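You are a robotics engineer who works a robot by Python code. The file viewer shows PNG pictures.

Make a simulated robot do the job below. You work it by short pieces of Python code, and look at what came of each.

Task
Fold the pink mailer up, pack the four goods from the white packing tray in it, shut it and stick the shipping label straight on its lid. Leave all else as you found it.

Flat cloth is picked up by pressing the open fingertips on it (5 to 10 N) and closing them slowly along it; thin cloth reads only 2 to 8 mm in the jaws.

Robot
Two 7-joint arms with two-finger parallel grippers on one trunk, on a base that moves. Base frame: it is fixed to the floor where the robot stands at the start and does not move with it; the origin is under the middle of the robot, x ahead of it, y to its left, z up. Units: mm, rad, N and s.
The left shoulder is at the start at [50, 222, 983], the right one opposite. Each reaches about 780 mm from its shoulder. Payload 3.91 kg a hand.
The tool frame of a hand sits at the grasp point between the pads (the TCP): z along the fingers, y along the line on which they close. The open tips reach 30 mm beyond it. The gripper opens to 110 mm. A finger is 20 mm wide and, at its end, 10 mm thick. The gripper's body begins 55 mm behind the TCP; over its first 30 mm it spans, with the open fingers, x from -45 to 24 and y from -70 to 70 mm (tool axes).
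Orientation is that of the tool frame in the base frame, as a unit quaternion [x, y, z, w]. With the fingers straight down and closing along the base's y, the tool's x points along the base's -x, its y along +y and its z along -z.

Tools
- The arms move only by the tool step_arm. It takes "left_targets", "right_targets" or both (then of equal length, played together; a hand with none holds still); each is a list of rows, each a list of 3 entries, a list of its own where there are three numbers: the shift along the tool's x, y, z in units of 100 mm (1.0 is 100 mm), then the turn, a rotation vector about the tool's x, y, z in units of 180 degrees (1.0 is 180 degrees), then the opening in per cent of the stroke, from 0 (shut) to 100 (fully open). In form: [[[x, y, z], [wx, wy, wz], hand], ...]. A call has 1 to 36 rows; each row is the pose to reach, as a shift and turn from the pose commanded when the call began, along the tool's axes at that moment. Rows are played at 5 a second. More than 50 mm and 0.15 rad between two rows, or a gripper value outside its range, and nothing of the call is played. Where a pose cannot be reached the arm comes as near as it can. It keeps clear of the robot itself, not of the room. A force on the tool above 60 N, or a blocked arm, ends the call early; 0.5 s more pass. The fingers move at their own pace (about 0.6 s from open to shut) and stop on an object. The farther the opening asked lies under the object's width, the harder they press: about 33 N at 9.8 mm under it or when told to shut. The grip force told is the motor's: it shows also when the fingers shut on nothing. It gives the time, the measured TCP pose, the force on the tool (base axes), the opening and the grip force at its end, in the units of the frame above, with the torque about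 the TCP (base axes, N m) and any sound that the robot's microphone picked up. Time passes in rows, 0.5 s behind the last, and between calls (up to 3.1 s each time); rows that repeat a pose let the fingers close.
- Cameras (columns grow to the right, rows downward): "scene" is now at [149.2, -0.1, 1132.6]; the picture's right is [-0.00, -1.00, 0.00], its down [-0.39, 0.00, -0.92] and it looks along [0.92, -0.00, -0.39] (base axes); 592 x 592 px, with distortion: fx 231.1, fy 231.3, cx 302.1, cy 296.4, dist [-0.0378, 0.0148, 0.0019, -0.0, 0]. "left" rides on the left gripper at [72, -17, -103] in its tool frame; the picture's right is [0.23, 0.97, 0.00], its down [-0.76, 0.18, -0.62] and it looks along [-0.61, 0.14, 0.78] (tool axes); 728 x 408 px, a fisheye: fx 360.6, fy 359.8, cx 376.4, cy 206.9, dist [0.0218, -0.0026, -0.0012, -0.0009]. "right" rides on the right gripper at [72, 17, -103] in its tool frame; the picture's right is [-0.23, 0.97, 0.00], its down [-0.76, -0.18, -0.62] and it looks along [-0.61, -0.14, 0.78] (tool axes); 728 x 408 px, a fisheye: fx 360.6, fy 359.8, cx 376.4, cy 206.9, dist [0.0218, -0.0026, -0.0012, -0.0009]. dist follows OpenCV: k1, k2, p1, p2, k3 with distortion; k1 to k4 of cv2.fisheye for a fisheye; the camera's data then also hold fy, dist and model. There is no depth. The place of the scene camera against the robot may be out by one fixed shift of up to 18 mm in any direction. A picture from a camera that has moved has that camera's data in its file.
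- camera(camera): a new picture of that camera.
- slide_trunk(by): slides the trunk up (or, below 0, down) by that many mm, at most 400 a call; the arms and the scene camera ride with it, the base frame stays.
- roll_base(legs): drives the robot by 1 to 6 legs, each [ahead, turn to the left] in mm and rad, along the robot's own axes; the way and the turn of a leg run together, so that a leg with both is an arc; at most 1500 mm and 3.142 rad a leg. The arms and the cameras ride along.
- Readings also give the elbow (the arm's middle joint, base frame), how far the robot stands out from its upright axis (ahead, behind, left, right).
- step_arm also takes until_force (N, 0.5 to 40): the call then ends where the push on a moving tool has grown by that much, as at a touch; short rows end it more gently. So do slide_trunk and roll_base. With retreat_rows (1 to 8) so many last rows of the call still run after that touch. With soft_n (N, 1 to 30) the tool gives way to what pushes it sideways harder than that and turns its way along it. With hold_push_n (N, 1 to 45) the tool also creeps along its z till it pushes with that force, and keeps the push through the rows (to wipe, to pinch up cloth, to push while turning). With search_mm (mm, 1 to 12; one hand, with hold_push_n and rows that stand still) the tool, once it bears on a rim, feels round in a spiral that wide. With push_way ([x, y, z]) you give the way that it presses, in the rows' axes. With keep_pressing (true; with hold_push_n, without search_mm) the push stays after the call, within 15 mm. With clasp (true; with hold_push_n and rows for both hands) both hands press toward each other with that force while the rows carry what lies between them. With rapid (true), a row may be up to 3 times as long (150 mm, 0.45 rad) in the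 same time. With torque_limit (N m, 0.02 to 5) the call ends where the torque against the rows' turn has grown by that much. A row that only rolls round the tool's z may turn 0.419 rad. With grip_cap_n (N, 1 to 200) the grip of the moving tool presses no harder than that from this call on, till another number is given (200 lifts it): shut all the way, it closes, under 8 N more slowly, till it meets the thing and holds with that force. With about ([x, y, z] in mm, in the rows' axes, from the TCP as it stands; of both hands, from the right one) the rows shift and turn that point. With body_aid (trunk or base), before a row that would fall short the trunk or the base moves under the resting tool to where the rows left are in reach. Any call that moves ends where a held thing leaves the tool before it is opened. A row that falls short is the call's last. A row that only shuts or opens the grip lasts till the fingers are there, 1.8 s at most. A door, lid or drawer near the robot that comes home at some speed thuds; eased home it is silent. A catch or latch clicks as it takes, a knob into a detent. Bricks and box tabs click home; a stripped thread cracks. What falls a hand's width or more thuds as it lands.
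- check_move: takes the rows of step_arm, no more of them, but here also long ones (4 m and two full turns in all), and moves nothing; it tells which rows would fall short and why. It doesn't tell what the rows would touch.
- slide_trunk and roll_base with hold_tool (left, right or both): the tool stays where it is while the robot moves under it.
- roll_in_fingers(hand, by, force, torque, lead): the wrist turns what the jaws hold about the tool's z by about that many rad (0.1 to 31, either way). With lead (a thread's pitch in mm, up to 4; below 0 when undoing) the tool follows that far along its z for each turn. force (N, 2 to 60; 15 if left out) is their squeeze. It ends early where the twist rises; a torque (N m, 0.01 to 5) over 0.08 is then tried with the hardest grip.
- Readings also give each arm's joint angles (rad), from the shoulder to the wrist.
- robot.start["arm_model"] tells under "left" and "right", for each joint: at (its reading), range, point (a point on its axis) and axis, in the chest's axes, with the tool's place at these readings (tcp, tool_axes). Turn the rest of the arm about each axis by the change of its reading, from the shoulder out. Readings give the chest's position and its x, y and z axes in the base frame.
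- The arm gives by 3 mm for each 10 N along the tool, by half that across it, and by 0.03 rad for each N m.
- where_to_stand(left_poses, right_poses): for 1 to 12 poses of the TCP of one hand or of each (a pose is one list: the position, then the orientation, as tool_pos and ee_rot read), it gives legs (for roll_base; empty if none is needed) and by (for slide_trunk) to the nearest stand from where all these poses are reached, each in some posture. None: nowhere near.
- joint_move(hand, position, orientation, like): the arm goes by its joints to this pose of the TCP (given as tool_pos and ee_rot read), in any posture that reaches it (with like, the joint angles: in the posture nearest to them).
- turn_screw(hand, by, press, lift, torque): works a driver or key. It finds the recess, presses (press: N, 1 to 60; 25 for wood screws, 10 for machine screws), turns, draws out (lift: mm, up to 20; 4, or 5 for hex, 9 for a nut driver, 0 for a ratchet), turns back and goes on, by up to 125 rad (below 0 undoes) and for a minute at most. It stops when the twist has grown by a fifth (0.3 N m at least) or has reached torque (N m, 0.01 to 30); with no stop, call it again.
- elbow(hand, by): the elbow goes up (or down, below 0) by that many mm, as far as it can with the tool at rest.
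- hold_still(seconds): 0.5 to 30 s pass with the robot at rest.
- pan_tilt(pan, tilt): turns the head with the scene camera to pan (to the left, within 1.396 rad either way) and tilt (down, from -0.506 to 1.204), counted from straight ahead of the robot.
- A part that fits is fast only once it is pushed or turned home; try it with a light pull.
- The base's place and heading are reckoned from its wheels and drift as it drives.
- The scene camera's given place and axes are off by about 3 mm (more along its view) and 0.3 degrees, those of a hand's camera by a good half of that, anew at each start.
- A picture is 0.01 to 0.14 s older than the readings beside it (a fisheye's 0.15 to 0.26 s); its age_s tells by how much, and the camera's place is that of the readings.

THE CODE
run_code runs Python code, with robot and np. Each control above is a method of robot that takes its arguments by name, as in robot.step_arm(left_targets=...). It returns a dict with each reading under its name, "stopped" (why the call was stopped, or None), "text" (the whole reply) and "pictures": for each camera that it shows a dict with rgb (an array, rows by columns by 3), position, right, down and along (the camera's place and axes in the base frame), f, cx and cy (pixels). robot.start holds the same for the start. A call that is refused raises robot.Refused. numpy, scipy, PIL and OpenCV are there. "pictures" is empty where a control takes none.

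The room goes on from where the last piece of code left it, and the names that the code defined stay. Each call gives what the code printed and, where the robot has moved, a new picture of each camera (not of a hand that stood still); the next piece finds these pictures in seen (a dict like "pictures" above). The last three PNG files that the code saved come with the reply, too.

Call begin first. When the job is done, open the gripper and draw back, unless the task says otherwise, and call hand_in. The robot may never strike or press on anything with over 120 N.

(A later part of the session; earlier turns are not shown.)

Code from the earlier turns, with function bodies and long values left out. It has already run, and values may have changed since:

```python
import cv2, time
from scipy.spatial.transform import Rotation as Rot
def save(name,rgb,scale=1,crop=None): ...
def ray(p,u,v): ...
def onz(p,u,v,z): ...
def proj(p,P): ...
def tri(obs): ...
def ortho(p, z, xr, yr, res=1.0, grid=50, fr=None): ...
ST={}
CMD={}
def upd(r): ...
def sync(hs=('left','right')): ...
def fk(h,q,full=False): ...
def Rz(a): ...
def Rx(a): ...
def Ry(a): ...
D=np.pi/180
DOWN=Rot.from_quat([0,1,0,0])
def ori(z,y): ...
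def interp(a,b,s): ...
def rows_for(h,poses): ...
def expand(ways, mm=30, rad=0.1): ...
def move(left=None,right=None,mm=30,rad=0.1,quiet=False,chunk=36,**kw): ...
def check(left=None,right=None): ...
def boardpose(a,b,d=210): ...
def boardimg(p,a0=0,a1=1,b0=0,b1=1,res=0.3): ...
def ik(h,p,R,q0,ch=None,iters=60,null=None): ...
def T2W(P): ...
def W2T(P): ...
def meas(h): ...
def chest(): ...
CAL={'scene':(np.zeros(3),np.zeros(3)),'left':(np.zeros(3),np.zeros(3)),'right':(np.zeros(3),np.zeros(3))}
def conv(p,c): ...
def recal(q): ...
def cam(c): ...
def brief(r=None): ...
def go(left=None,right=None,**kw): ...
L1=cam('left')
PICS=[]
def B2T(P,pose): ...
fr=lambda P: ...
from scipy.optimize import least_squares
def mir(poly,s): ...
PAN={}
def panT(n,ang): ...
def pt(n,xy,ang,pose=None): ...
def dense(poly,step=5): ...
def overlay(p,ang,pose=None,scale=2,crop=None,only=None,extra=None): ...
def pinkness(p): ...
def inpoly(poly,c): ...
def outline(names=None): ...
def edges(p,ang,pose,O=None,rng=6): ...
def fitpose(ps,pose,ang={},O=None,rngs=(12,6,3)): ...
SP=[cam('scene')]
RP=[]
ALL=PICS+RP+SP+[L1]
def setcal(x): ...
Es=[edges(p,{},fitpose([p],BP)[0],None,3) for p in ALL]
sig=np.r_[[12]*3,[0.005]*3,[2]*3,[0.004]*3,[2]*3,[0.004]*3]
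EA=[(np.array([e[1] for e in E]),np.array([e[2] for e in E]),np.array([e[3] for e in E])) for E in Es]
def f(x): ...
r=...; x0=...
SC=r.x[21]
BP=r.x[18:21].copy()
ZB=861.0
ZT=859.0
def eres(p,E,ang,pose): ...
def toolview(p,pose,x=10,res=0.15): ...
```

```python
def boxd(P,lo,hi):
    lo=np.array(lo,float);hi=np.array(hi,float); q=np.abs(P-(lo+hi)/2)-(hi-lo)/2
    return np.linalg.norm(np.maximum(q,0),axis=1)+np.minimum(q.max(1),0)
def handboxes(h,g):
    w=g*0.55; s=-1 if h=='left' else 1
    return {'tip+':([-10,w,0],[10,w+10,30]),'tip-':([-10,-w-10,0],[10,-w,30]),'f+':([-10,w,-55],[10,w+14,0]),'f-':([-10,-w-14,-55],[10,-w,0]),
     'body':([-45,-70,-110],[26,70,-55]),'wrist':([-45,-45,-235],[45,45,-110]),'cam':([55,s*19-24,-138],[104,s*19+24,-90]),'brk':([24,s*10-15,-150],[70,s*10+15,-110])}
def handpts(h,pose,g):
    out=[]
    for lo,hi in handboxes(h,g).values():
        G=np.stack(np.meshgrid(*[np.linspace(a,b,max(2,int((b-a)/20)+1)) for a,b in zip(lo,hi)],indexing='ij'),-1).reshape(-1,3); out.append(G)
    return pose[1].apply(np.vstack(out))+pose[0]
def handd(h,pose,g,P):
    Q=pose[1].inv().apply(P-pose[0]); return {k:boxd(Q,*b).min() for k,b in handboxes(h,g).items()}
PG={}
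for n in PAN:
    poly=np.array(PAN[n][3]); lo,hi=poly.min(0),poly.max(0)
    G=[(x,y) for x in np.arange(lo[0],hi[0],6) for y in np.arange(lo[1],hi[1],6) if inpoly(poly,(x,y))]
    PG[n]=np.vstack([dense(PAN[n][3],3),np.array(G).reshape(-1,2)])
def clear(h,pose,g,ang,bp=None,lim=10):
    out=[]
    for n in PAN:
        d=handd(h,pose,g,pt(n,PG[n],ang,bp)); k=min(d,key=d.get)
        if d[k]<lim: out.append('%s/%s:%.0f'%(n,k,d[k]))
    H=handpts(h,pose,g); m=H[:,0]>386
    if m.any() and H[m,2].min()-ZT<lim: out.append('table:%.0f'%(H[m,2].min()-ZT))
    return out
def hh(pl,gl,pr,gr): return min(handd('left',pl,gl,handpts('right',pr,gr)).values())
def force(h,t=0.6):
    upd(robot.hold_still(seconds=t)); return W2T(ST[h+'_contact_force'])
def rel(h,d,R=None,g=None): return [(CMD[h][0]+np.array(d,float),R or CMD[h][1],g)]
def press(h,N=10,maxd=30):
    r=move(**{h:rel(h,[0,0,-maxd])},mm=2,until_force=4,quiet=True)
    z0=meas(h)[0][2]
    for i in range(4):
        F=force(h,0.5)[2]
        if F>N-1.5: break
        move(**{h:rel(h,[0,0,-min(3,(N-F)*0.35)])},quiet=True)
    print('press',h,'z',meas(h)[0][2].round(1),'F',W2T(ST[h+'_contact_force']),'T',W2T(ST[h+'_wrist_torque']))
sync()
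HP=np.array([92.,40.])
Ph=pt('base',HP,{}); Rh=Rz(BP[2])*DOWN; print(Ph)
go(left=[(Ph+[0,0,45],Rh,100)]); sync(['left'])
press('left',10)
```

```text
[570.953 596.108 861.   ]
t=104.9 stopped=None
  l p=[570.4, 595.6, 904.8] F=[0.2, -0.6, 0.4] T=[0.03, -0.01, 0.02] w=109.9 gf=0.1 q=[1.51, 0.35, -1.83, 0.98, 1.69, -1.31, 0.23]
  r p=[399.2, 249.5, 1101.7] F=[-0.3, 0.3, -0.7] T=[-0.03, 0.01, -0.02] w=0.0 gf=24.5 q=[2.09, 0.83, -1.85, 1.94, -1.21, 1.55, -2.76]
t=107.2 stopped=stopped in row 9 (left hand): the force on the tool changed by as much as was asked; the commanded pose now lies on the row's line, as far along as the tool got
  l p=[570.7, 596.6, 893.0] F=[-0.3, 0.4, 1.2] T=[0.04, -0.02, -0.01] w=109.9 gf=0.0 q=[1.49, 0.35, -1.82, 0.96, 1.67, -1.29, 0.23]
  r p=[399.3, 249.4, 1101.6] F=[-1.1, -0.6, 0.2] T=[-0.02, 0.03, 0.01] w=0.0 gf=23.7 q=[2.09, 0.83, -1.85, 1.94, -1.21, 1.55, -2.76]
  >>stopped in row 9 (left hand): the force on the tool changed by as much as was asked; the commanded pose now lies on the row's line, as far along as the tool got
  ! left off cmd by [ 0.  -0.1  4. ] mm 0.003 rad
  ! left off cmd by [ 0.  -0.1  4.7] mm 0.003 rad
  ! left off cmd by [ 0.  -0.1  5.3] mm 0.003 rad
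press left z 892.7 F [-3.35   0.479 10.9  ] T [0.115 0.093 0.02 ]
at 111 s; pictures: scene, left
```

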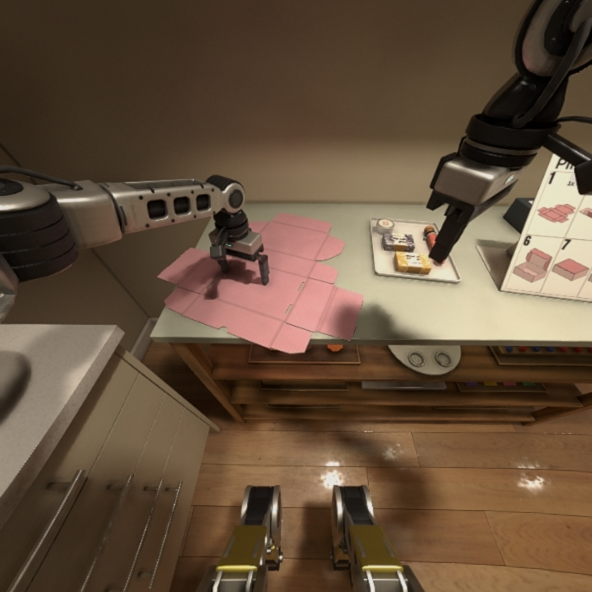

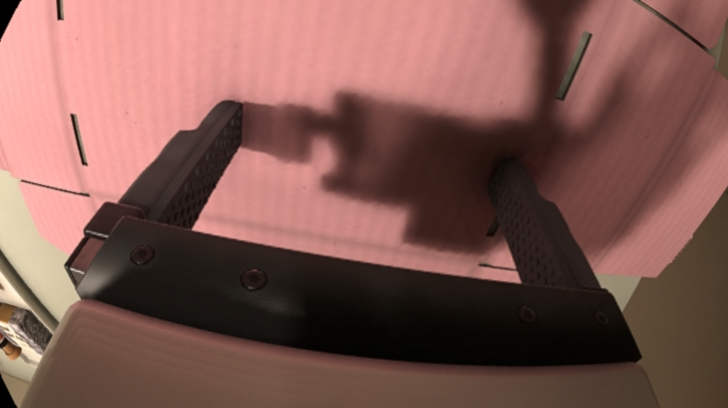

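```python
def slide(h,BPt,mm=8,rad=0.04):
    global BP
    BPt=np.array(BPt,float); p0,R0=CMD[h]; pl=Rz(-BP[2]).apply(p0-[BP[0],BP[1],0])
    w=[]
    n=max(1,int(abs(BPt[2]-BP[2])/0.2)+1)
    p1=B2T(pl,BPt)
    w=[(p1,Rz(BPt[2]-BP[2])*R0,None)]
    r=go(**{h:w},mm=mm,rad=rad); BP=BPt.copy()
def locate(ang={},names=None,cams=('scene',),show=True):
    global BP
    ps=[cam(c) for c in cams]; O=outline(names) if names else None
    res=fitpose(ps,BP,ang,O); print('pose',res); BP=res[0]
    if show: save('a.png',overlay(ps[0],ang,BP,3,crop=(110,150,450,440)))
    return ps
slide('left',[384,470,0])
locate();
```

```text
! left off cmd by [1.5 0.  4.8] mm 0.004 rad
t=114.5 stopped=None
  l p=[477.0, 510.4, 892.2] F=[3.0, 3.8, 11.7] T=[0.01, -0.04, -0.14] w=109.4 gf=0.0 q=[1.55, 0.36, -1.89, 1.45, 1.58, -1.24, 1.07]
  r p=[398.6, 249.0, 1101.0] F=[-0.3, 0.6, 0.0] T=[0.02, 0.0, 0.0] w=0.0 gf=24.0 q=[2.09, 0.83, -1.85, 1.94, -1.21, 1.55, -2.76]
pose (array([428.457, 542.902,  -0.255]), 148, 0.4486422344933876)
at 114 s; pictures: scene, left, a.png
```

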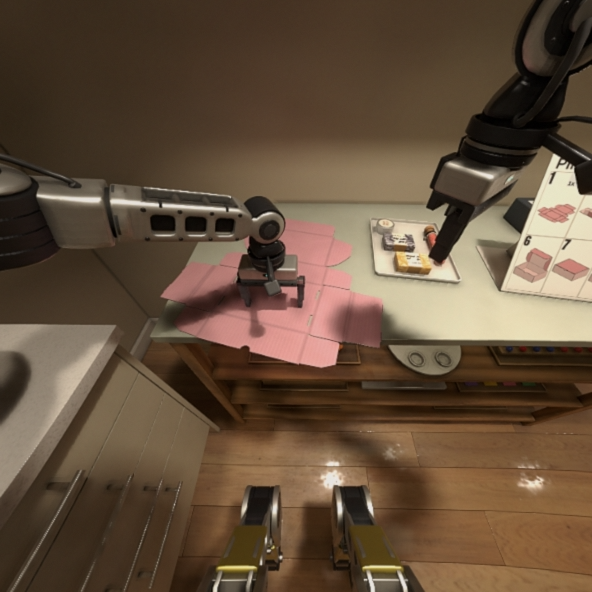

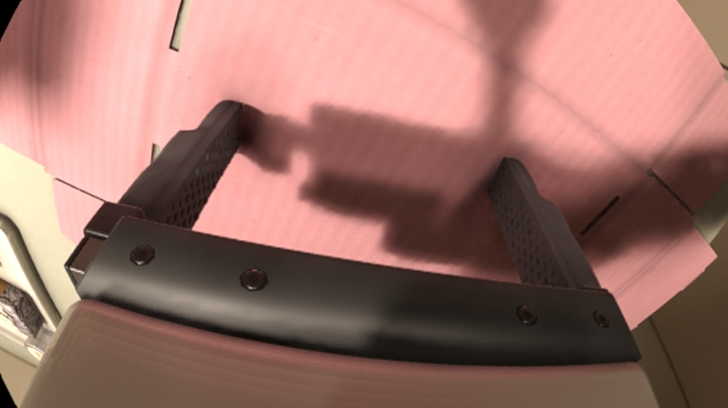

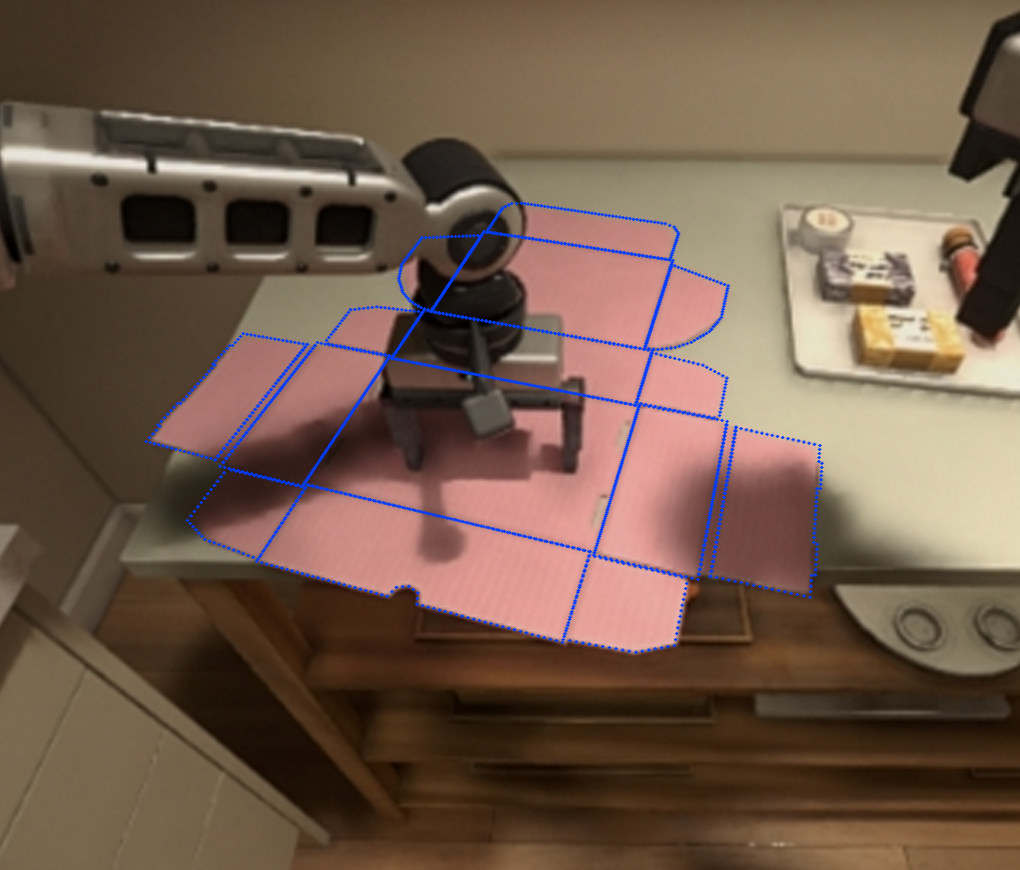

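```python
def BR(R): return Rz(BP[2])*R
def B3(P): return B2T(P,BP)+[0,0,ZB]
def hold_at(h,XY,R=DOWN,g=100,N=12,up=25,pre=None):
    P=pt('base',XY,{})
    w=[(np.r_[CMD[h][0][:2],max(CMD[h][0][2],ZB+32+up)],None,None)]
    w=[(w[0][0],CMD[h][1],None),(np.r_[P[:2],w[0][0][2]],BR(R),g),(P+[0,0,40],BR(R),g)]
    go(**{h:w},quiet=True); sync([h]); press(h,N)
_move=move
def move(left=None,right=None,**kw):
    import io,contextlib
    b=io.StringIO()
    with contextlib.redirect_stdout(b): r=_move(left=left,right=right,**kw)
    for l in b.getvalue().splitlines():
        if l.startswith('  !'):
            h=l.split()[1]
            if np.linalg.norm(ST[h+'_contact_force'])>4 and np.linalg.norm(meas(h)[0]-CMD[h][0])<12: continue
        if 'the force on the tool changed' in l and l.startswith('  >>'): continue
        print(l)
    return r
hold_at('left',(100,45),g=90,N=14)
locate(show=False)
Rp=Ry(-45*D)*DOWN
def paddleF(th,Y=-70):
    t=th*D
    if th<45: C=np.array([-70*np.cos(t)+10.6,Y,70*np.sin(t)-10.6])
    else: C=np.array([-55*np.cos(t),Y,55*np.sin(t)])
    C=C+1.5*np.array([-np.sin(t),0,-np.cos(t)])
    return B3(C-Rp.apply([-10,0,30])),BR(Rp)
for th in (-8,0,30,60,90,110,125):
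    ps=paddleF(th); print(th,ps[0],clear('right',ps,0,{'F':max(th,0)}),hh(meas('left'),90,ps,0).round(),clear('left',meas('left'),90,{'F':max(th,0)}))
p0=paddleF(-8); pre=(p0[0]+BR(Rot.identity()).apply([-30,0,0]),p0[1])
print(check(right=[(pre[0]+[0,0,80],pre[1]),pre]+[paddleF(t) for t in (-8,30,60,90,120)]))
```

```text
t=118.0 stopped=stopped in row 7 (left hand): the force on the tool changed by as much as was asked; the commanded pose now lies on the row's line, as far along as the tool got
  l p=[537.3, 560.3, 893.4] F=[-0.4, 0.3, -0.3] T=[0.03, 0.02, 0.01] w=99.1 gf=0.5 q=[1.5, 0.37, -1.82, 1.17, 1.62, -1.29, 0.54]
  r p=[399.0, 248.9, 1100.6] F=[0.1, -0.2, 0.6] T=[-0.03, 0.01, 0.0] w=0.0 gf=23.7 q=[2.09, 0.83, -1.85, 1.94, -1.21, 1.55, -2.76]
press left z 893.2 F [-3.519  1.363 13.5  ] T [ 0.077  0.076 -0.02 ]
pose (array([427.781, 542.745,  -0.254]), 151, 0.4007118968248261)
-8 [326.174 496.818 853.315] ['F/tip+:7'] 109.0 ['base/tip+:2', 'table:4']
0 [325.313 497.042 863.042] ['F/tip+:1'] 105.0 ['base/tip+:2', 'table:4']
30 [333.664 494.872 898.243] ['F/tip+:1'] 85.0 ['base/tip+:2', 'table:4']
60 [354.93  489.347 922.024] ['F/tip+:2'] 62.0 ['base/tip+:2', 'table:4']
90 [381.352 482.483 930.142] ['F/tip-:3'] 35.0 ['base/tip+:2', 'table:4']
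110 [399.647 477.73  927.338] ['F/tip-:3'] 16.0 ['base/tip+:2', 'table:4']
125 [412.148 474.483 921.056] ['F/tip-:2'] 3.0 ['base/tip+:2', 'table:4']
True
at 121 s; pictures: scene, left
```

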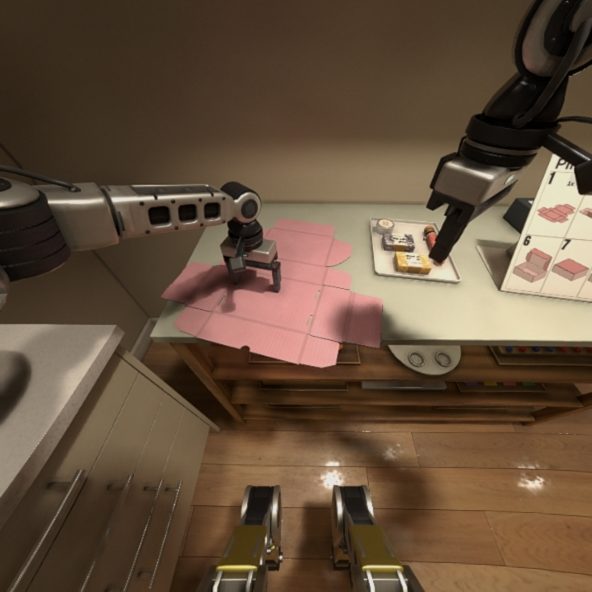

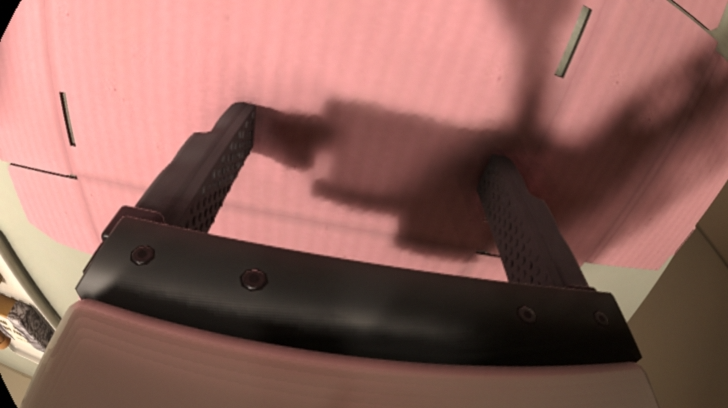

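```python
Rp=Rz(20*D)*Ry(-45*D)*DOWN
def paddleF(th,Y=-85):
    t=th*D
    if th<45: C=np.array([-70*np.cos(t)+10.6,Y,70*np.sin(t)-10.6])
    else: C=np.array([-55*np.cos(t),Y,55*np.sin(t)])
    C=C+1.5*np.array([-np.sin(t),0,-np.cos(t)])
    return B3(C-Rp.apply([-10,-10,30])),BR(Rp)
for th in (-8,0,30,60,90,110,125):
    ps=paddleF(th); print(th,ps[0],clear('right',ps,0,{'F':max(th,0)}),hh(meas('left'),90,ps,0).round())
p0=paddleF(-8); pre=(p0[0]+BR(Rot.identity()).apply([-30,0,0]),p0[1])
sync(['right'])
go(right=[(pre[0]+[20,-60,130],pre[1]),(pre[0]+[0,0,60],pre[1]),pre],quiet=True); sync(['right'])
go(right=[p0],mm=10,quiet=True); print(force('right',1))
for th in (10,25,45):
    go(right=[paddleF(th)],mm=4,quiet=True); print(th,force('right',1.5))
save('a.png',overlay(cam('scene'),{'F':45},BP,3,crop=(110,150,450,440)))
```

```text
-8 [320.673 482.463 853.315] ['F/tip-:6'] 132.0
0 [319.812 482.687 863.042] ['F/tip-:1'] 128.0
30 [328.163 480.517 898.243] ['F/tip-:1'] 111.0
60 [349.43  474.992 922.024] ['F/tip-:3'] 90.0
90 [375.852 468.128 930.142] ['F/tip-:4'] 64.0
110 [394.146 463.376 927.338] ['F/tip-:3'] 47.0
125 [406.647 460.128 921.056] ['F/tip-:3'] 36.0
[-0.677 -1.25   0.2  ]
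10 [-0.318 -0.468 -1.9  ]
25 [-1.632 -0.516 -3.7  ]
45 [-4.33  -1.846 -2.4  ]
at 137 s; pictures: scene, right, a.png
```

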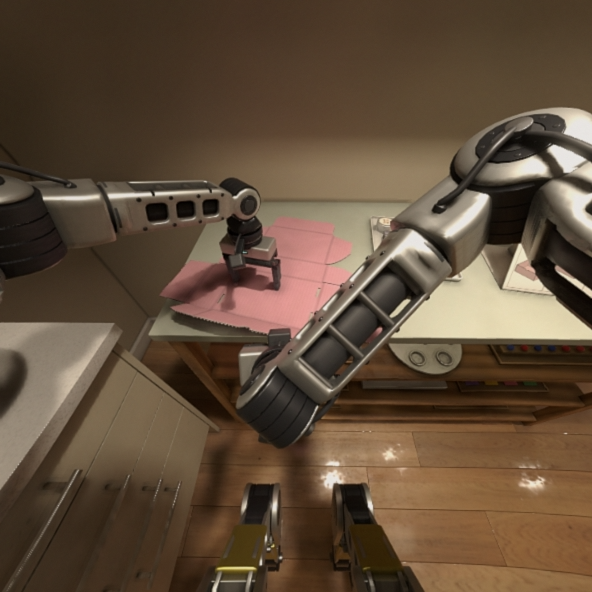

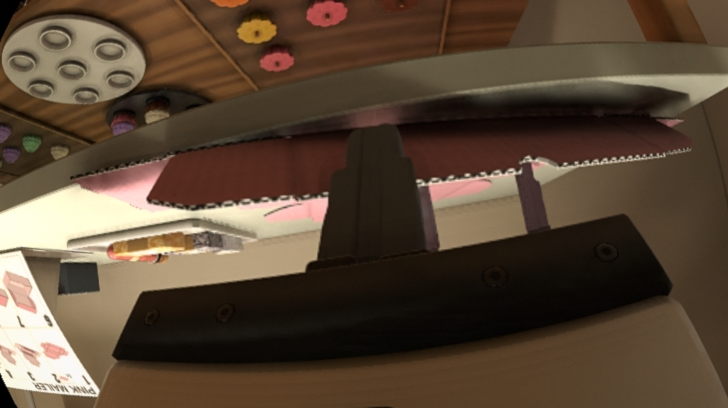

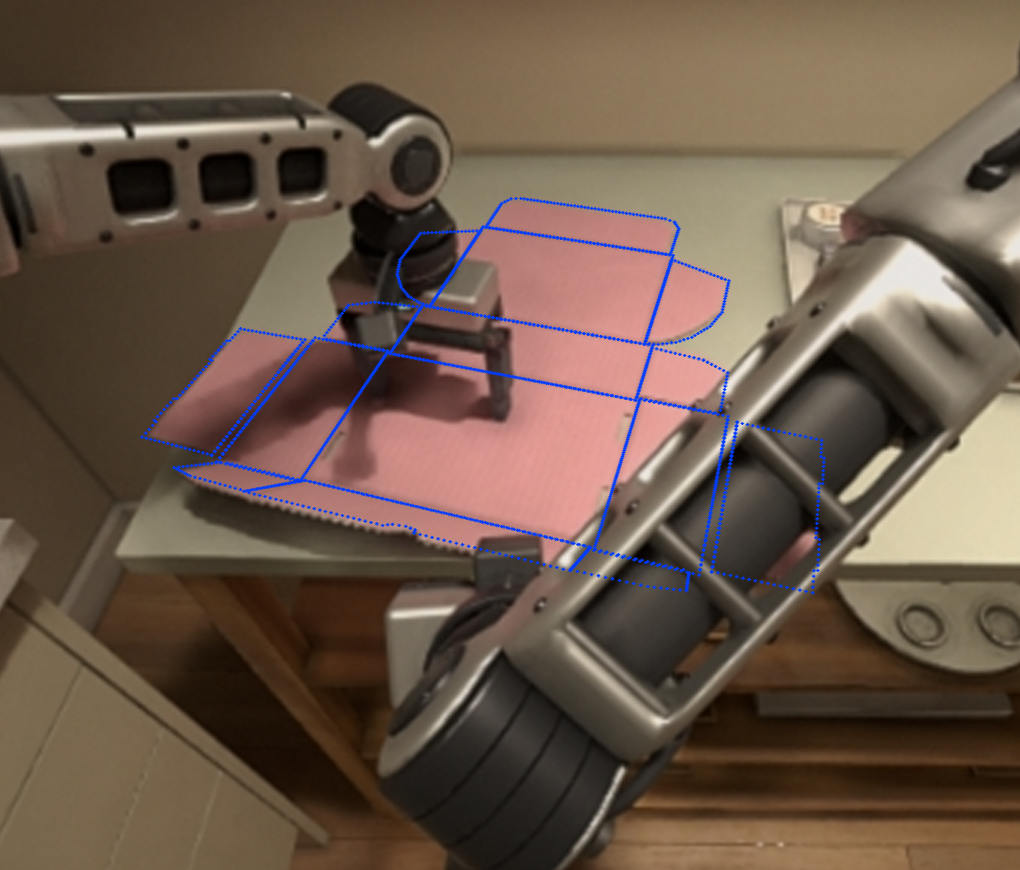

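```python
def setpress(h,N):
    for i in range(5):
        F=force(h,0.5)[2]
        if abs(F-N)<2: break
        move(**{h:rel(h,[0,0,-np.clip((N-F)*0.38,-4,4)])},quiet=True)
    print('press',h,'z',meas(h)[0][2].round(1),'F',W2T(ST[h+'_contact_force']),'T',W2T(ST[h+'_wrist_torque']))
setpress('left',28)
for th in (60,75,90,100):
    go(right=[paddleF(th)],mm=4,quiet=True); print(th,force('right',1.5))
Ra=cam('right'); La=cam('left')
for th in (90,80,70,60,50):
    go(right=[paddleF(th)],mm=4,quiet=True); print(th,force('right',1.0))
save('a.png',overlay(Ra,{'F':100},BP,2,only=['F','eFL','eFR']))
save('b.png',overlay(cam('right'),{'F':70},BP,2,only=['F','eFL','eFR']))
```

```text
! left off cmd by [ 1.6  0.1 14.2] mm 0.011 rad
  ! left off cmd by [ 1.6  0.1 15.6] mm 0.011 rad
press left z 893.4 F [-1.65   4.368 28.4  ] T [0.129 0.177 0.12 ]
60 [-3.607  0.226 -2.7  ]
75 [-5.224 -0.898  1.2  ]
90 [-4.819  0.707  2.2  ]
100 [-3.233  0.4    1.6  ]
90 [-1.059  2.343  1.1  ]
80 [-0.355 -0.272  1.2  ]
70 [0.079 0.117 0.1  ]
60 [-0.491 -0.094 -0.4  ]
50 [1.028 1.011 0.2  ]
at 161 s; pictures: scene, right, a.png, b.png
```

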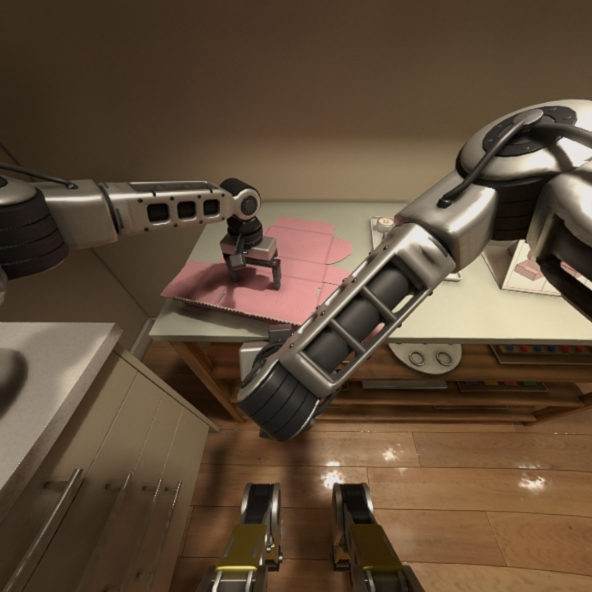

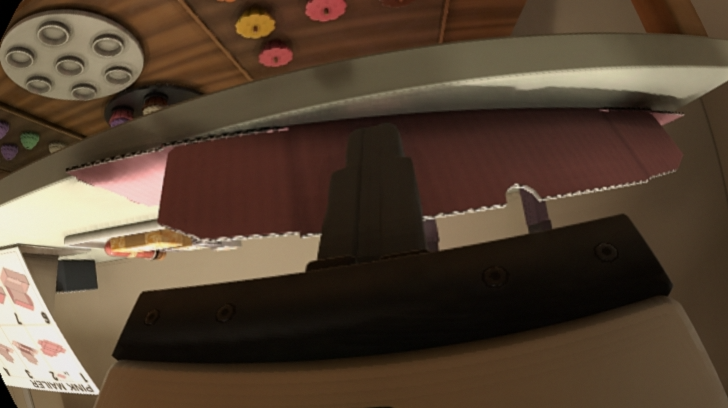

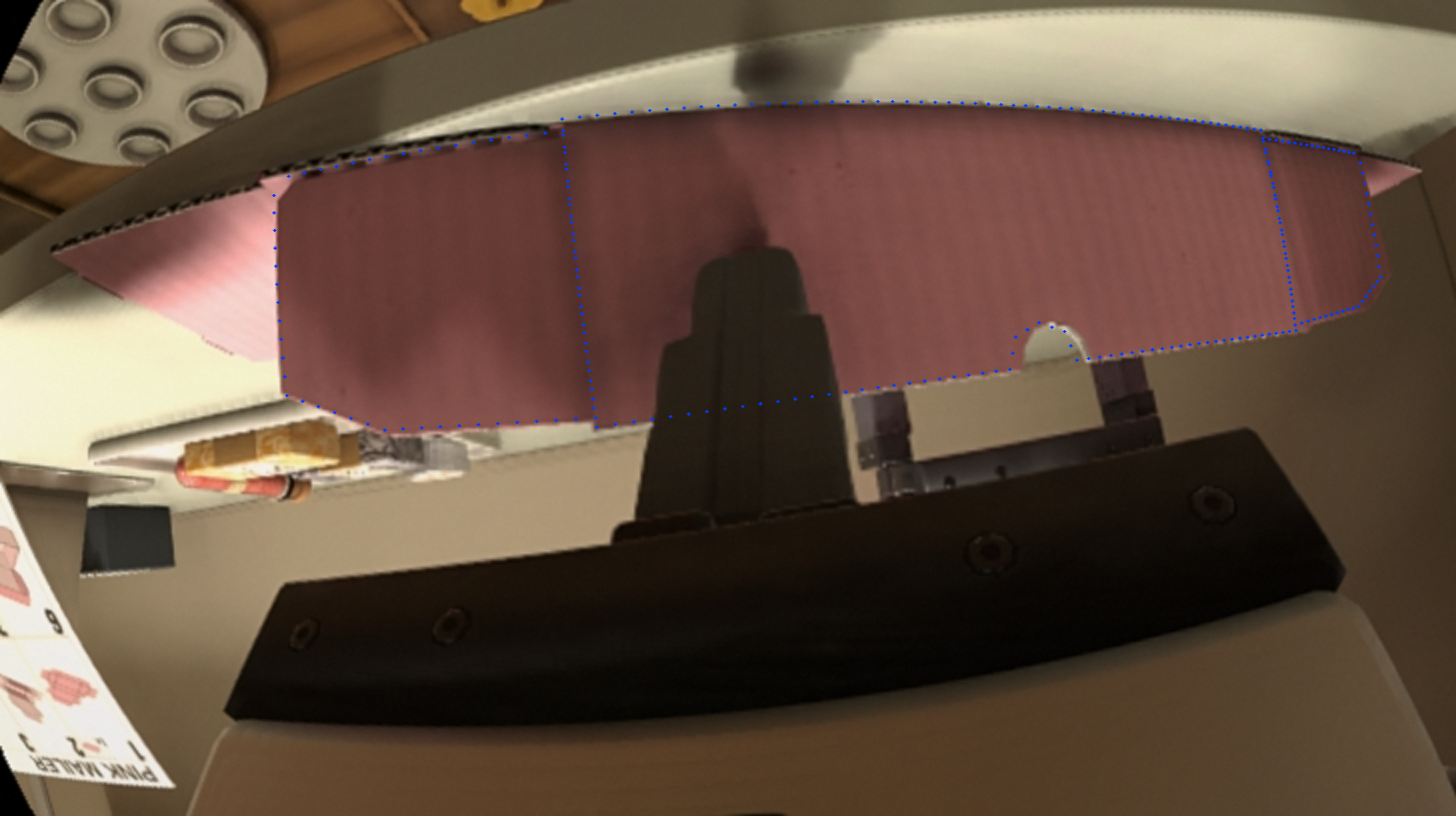

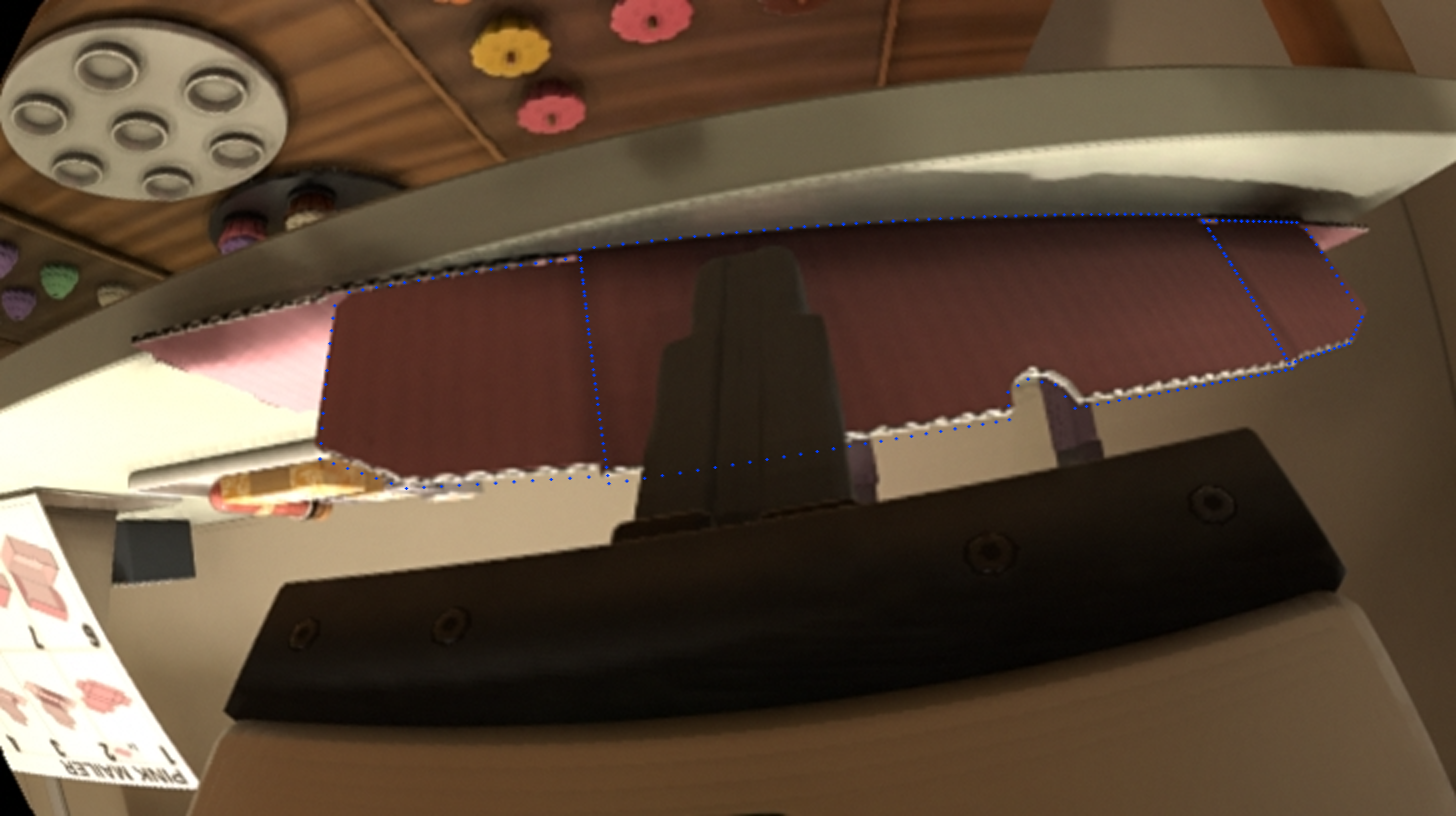

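```python
go(right=[paddleF(70),paddleF(85),paddleF(100)],mm=6,quiet=True)
for th in (112,124):
    go(right=[paddleF(th)],mm=4,quiet=True); print(th,force('right',2.0))
Ra=cam('right')
go(right=[paddleF(100),paddleF(75)],mm=5,quiet=True); print(force('right',2.0))
save('a.png',overlay(Ra,{'F':124},BP,2,only=['F','eFL','eFR']))
save('b.png',overlay(cam('right'),{'F':90},BP,2,only=['F','eFL','eFR']))
save('c.png',overlay(cam('left'),{'F':90},BP,2))
```

```text
112 [-1.866 -0.357  2.9  ]
124 [-2.578  1.238  4.   ]
[ 0.253 -0.257 -0.3  ]
at 174 s; pictures: scene, right, a.png, b.png, c.png
```

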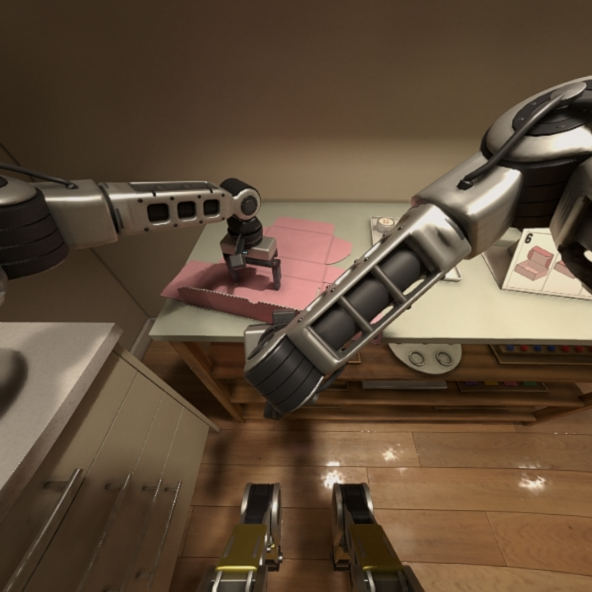

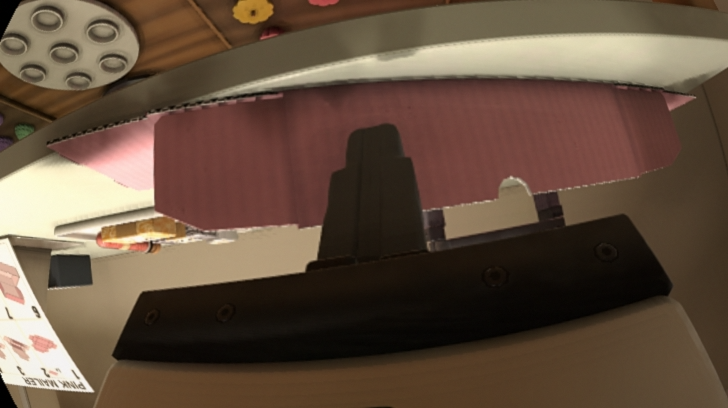

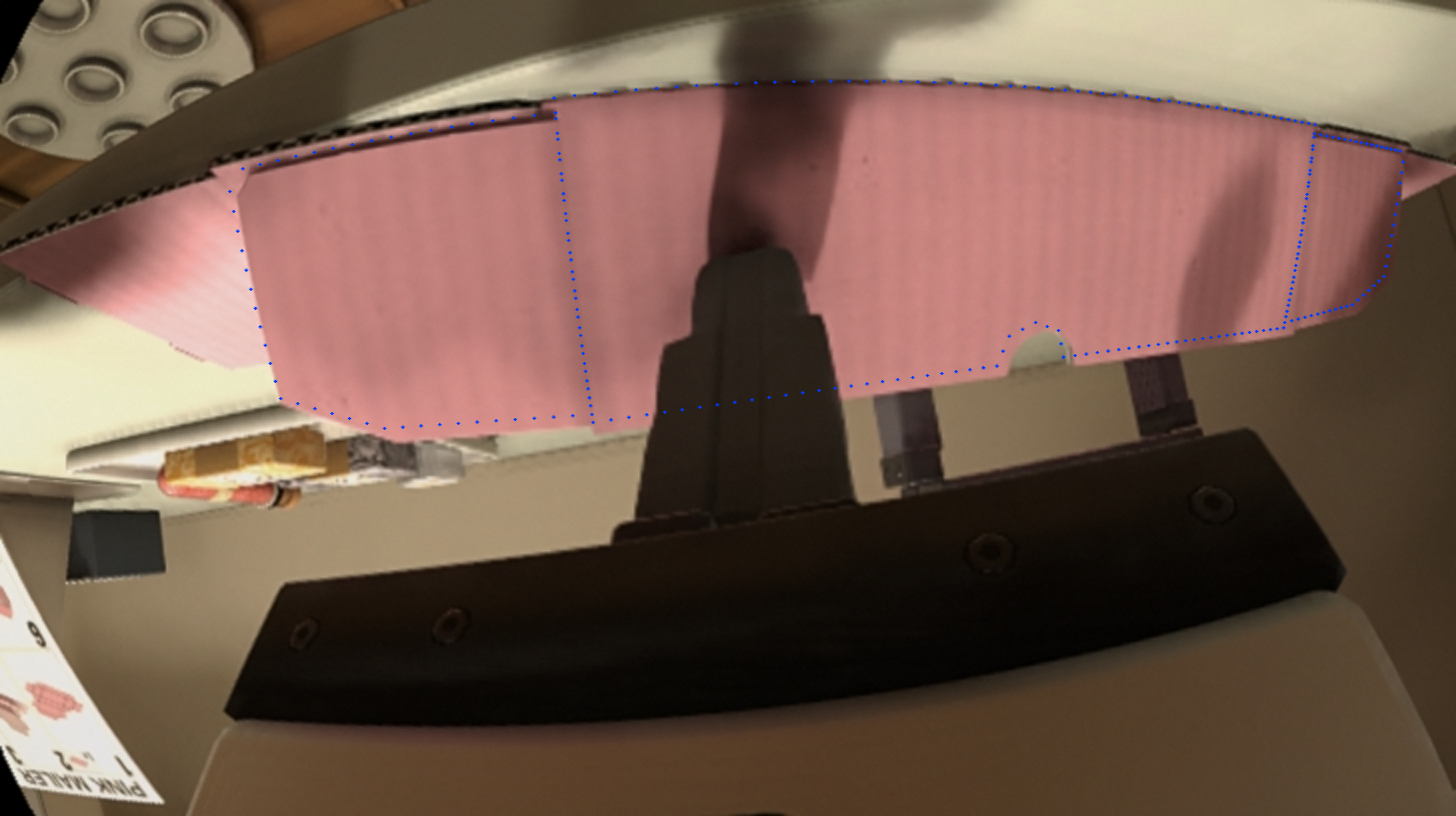

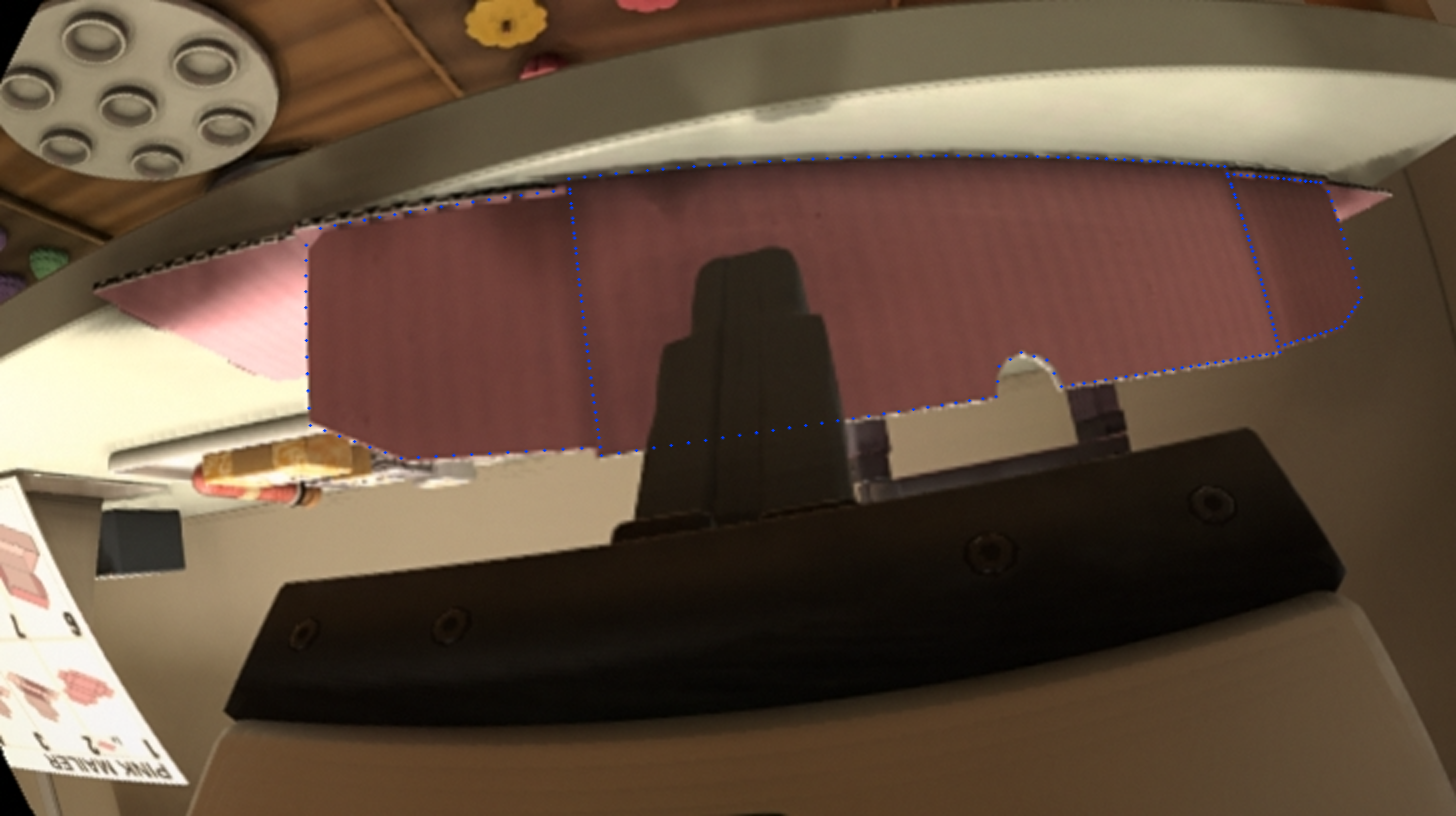

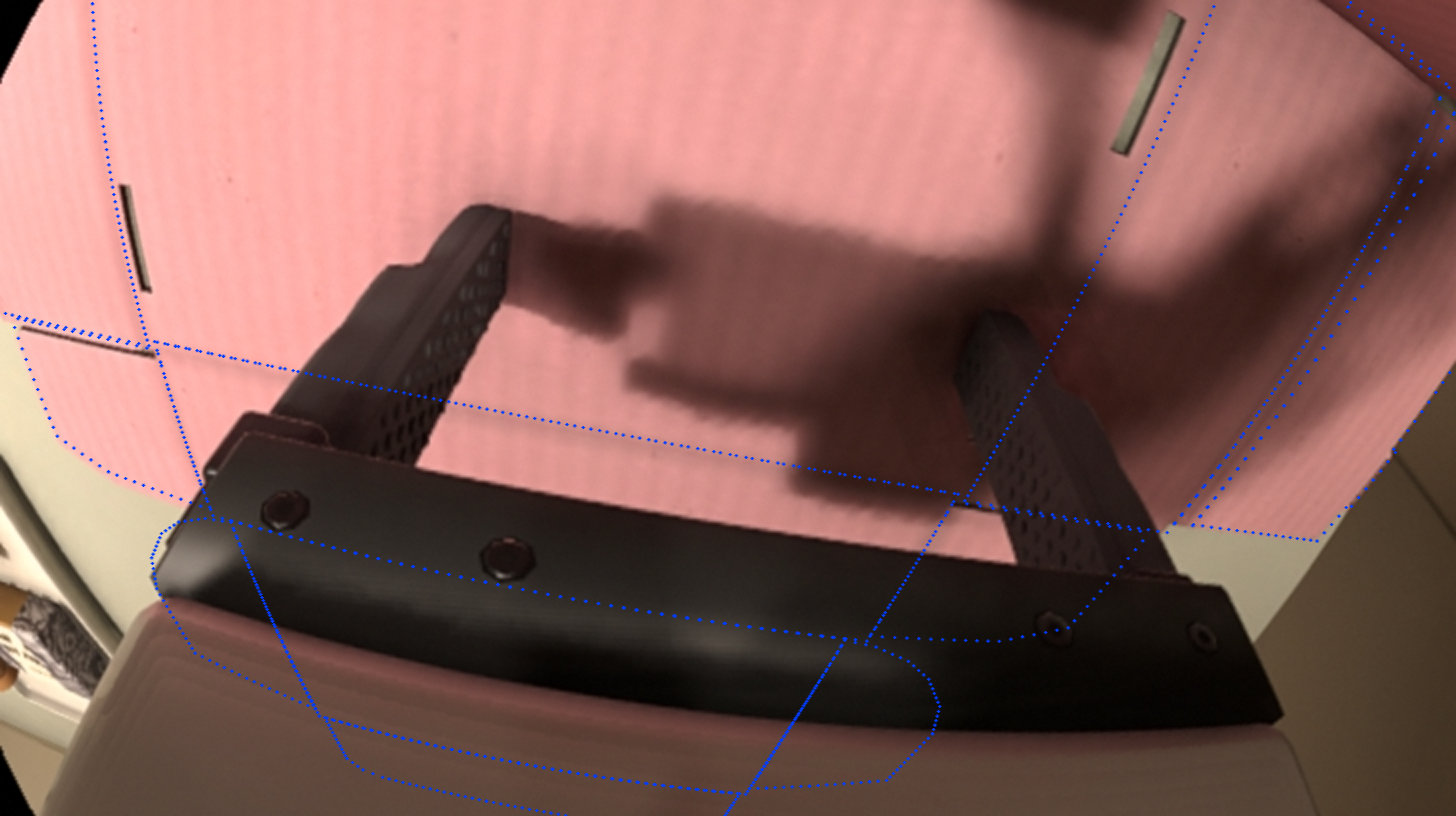

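```python
ANG={'F':89}
sync(['right'])
go(right=[(CMD['right'][0]+[-15,-10,40],None if 0 else CMD['right'][1]),([370,230,1080],Ry(-25*D)*DOWN)],quiet=True)
go(left=[(meas('left')[0]+[0,0,10],CMD['left'][1])],mm=6,quiet=True); sync()
go(left=rel('left',[0,0,100]),quiet=True); sync()
FLAT=['oL','iL','oR','iR','eBL','eBR','dL','dR','tuck','lid','sL','sR']
locate(ANG,FLAT)
Rg=BR(Rz(90*D)*DOWN); Pg=B3([-1.5,20,62])
print(Pg,clear('left',(Pg,Rg),30,ANG))
go(left=[(Pg+[0,0,70],Rg,30)]); save('b.png',overlay(cam('left'),ANG,BP,2))
```

```text
! right off cmd by [-3.3  1.4  2.6] mm 0.003 rad
pose (array([429.785, 542.087,  -0.25 ]), 171, 0.4342980960219453)
[433.272 561.838 923.   ] []
t=182.7 stopped=None
  l p=[432.6, 562.9, 993.2] F=[-0.8, -0.2, 0.2] T=[-0.01, -0.0, -0.01] w=32.8 gf=0.1 q=[1.78, 0.62, -1.83, 1.8, 1.7, -1.4, 2.45]
  r p=[369.9, 231.9, 1081.4] F=[-0.1, 0.3, 0.3] T=[-0.02, -0.02, 0.01] w=0.0 gf=23.9 q=[2.19, 1.04, -1.92, 2.4, -1.65, 1.38, -1.77]
at 183 s; pictures: scene, right, left, a.png, b.png
```

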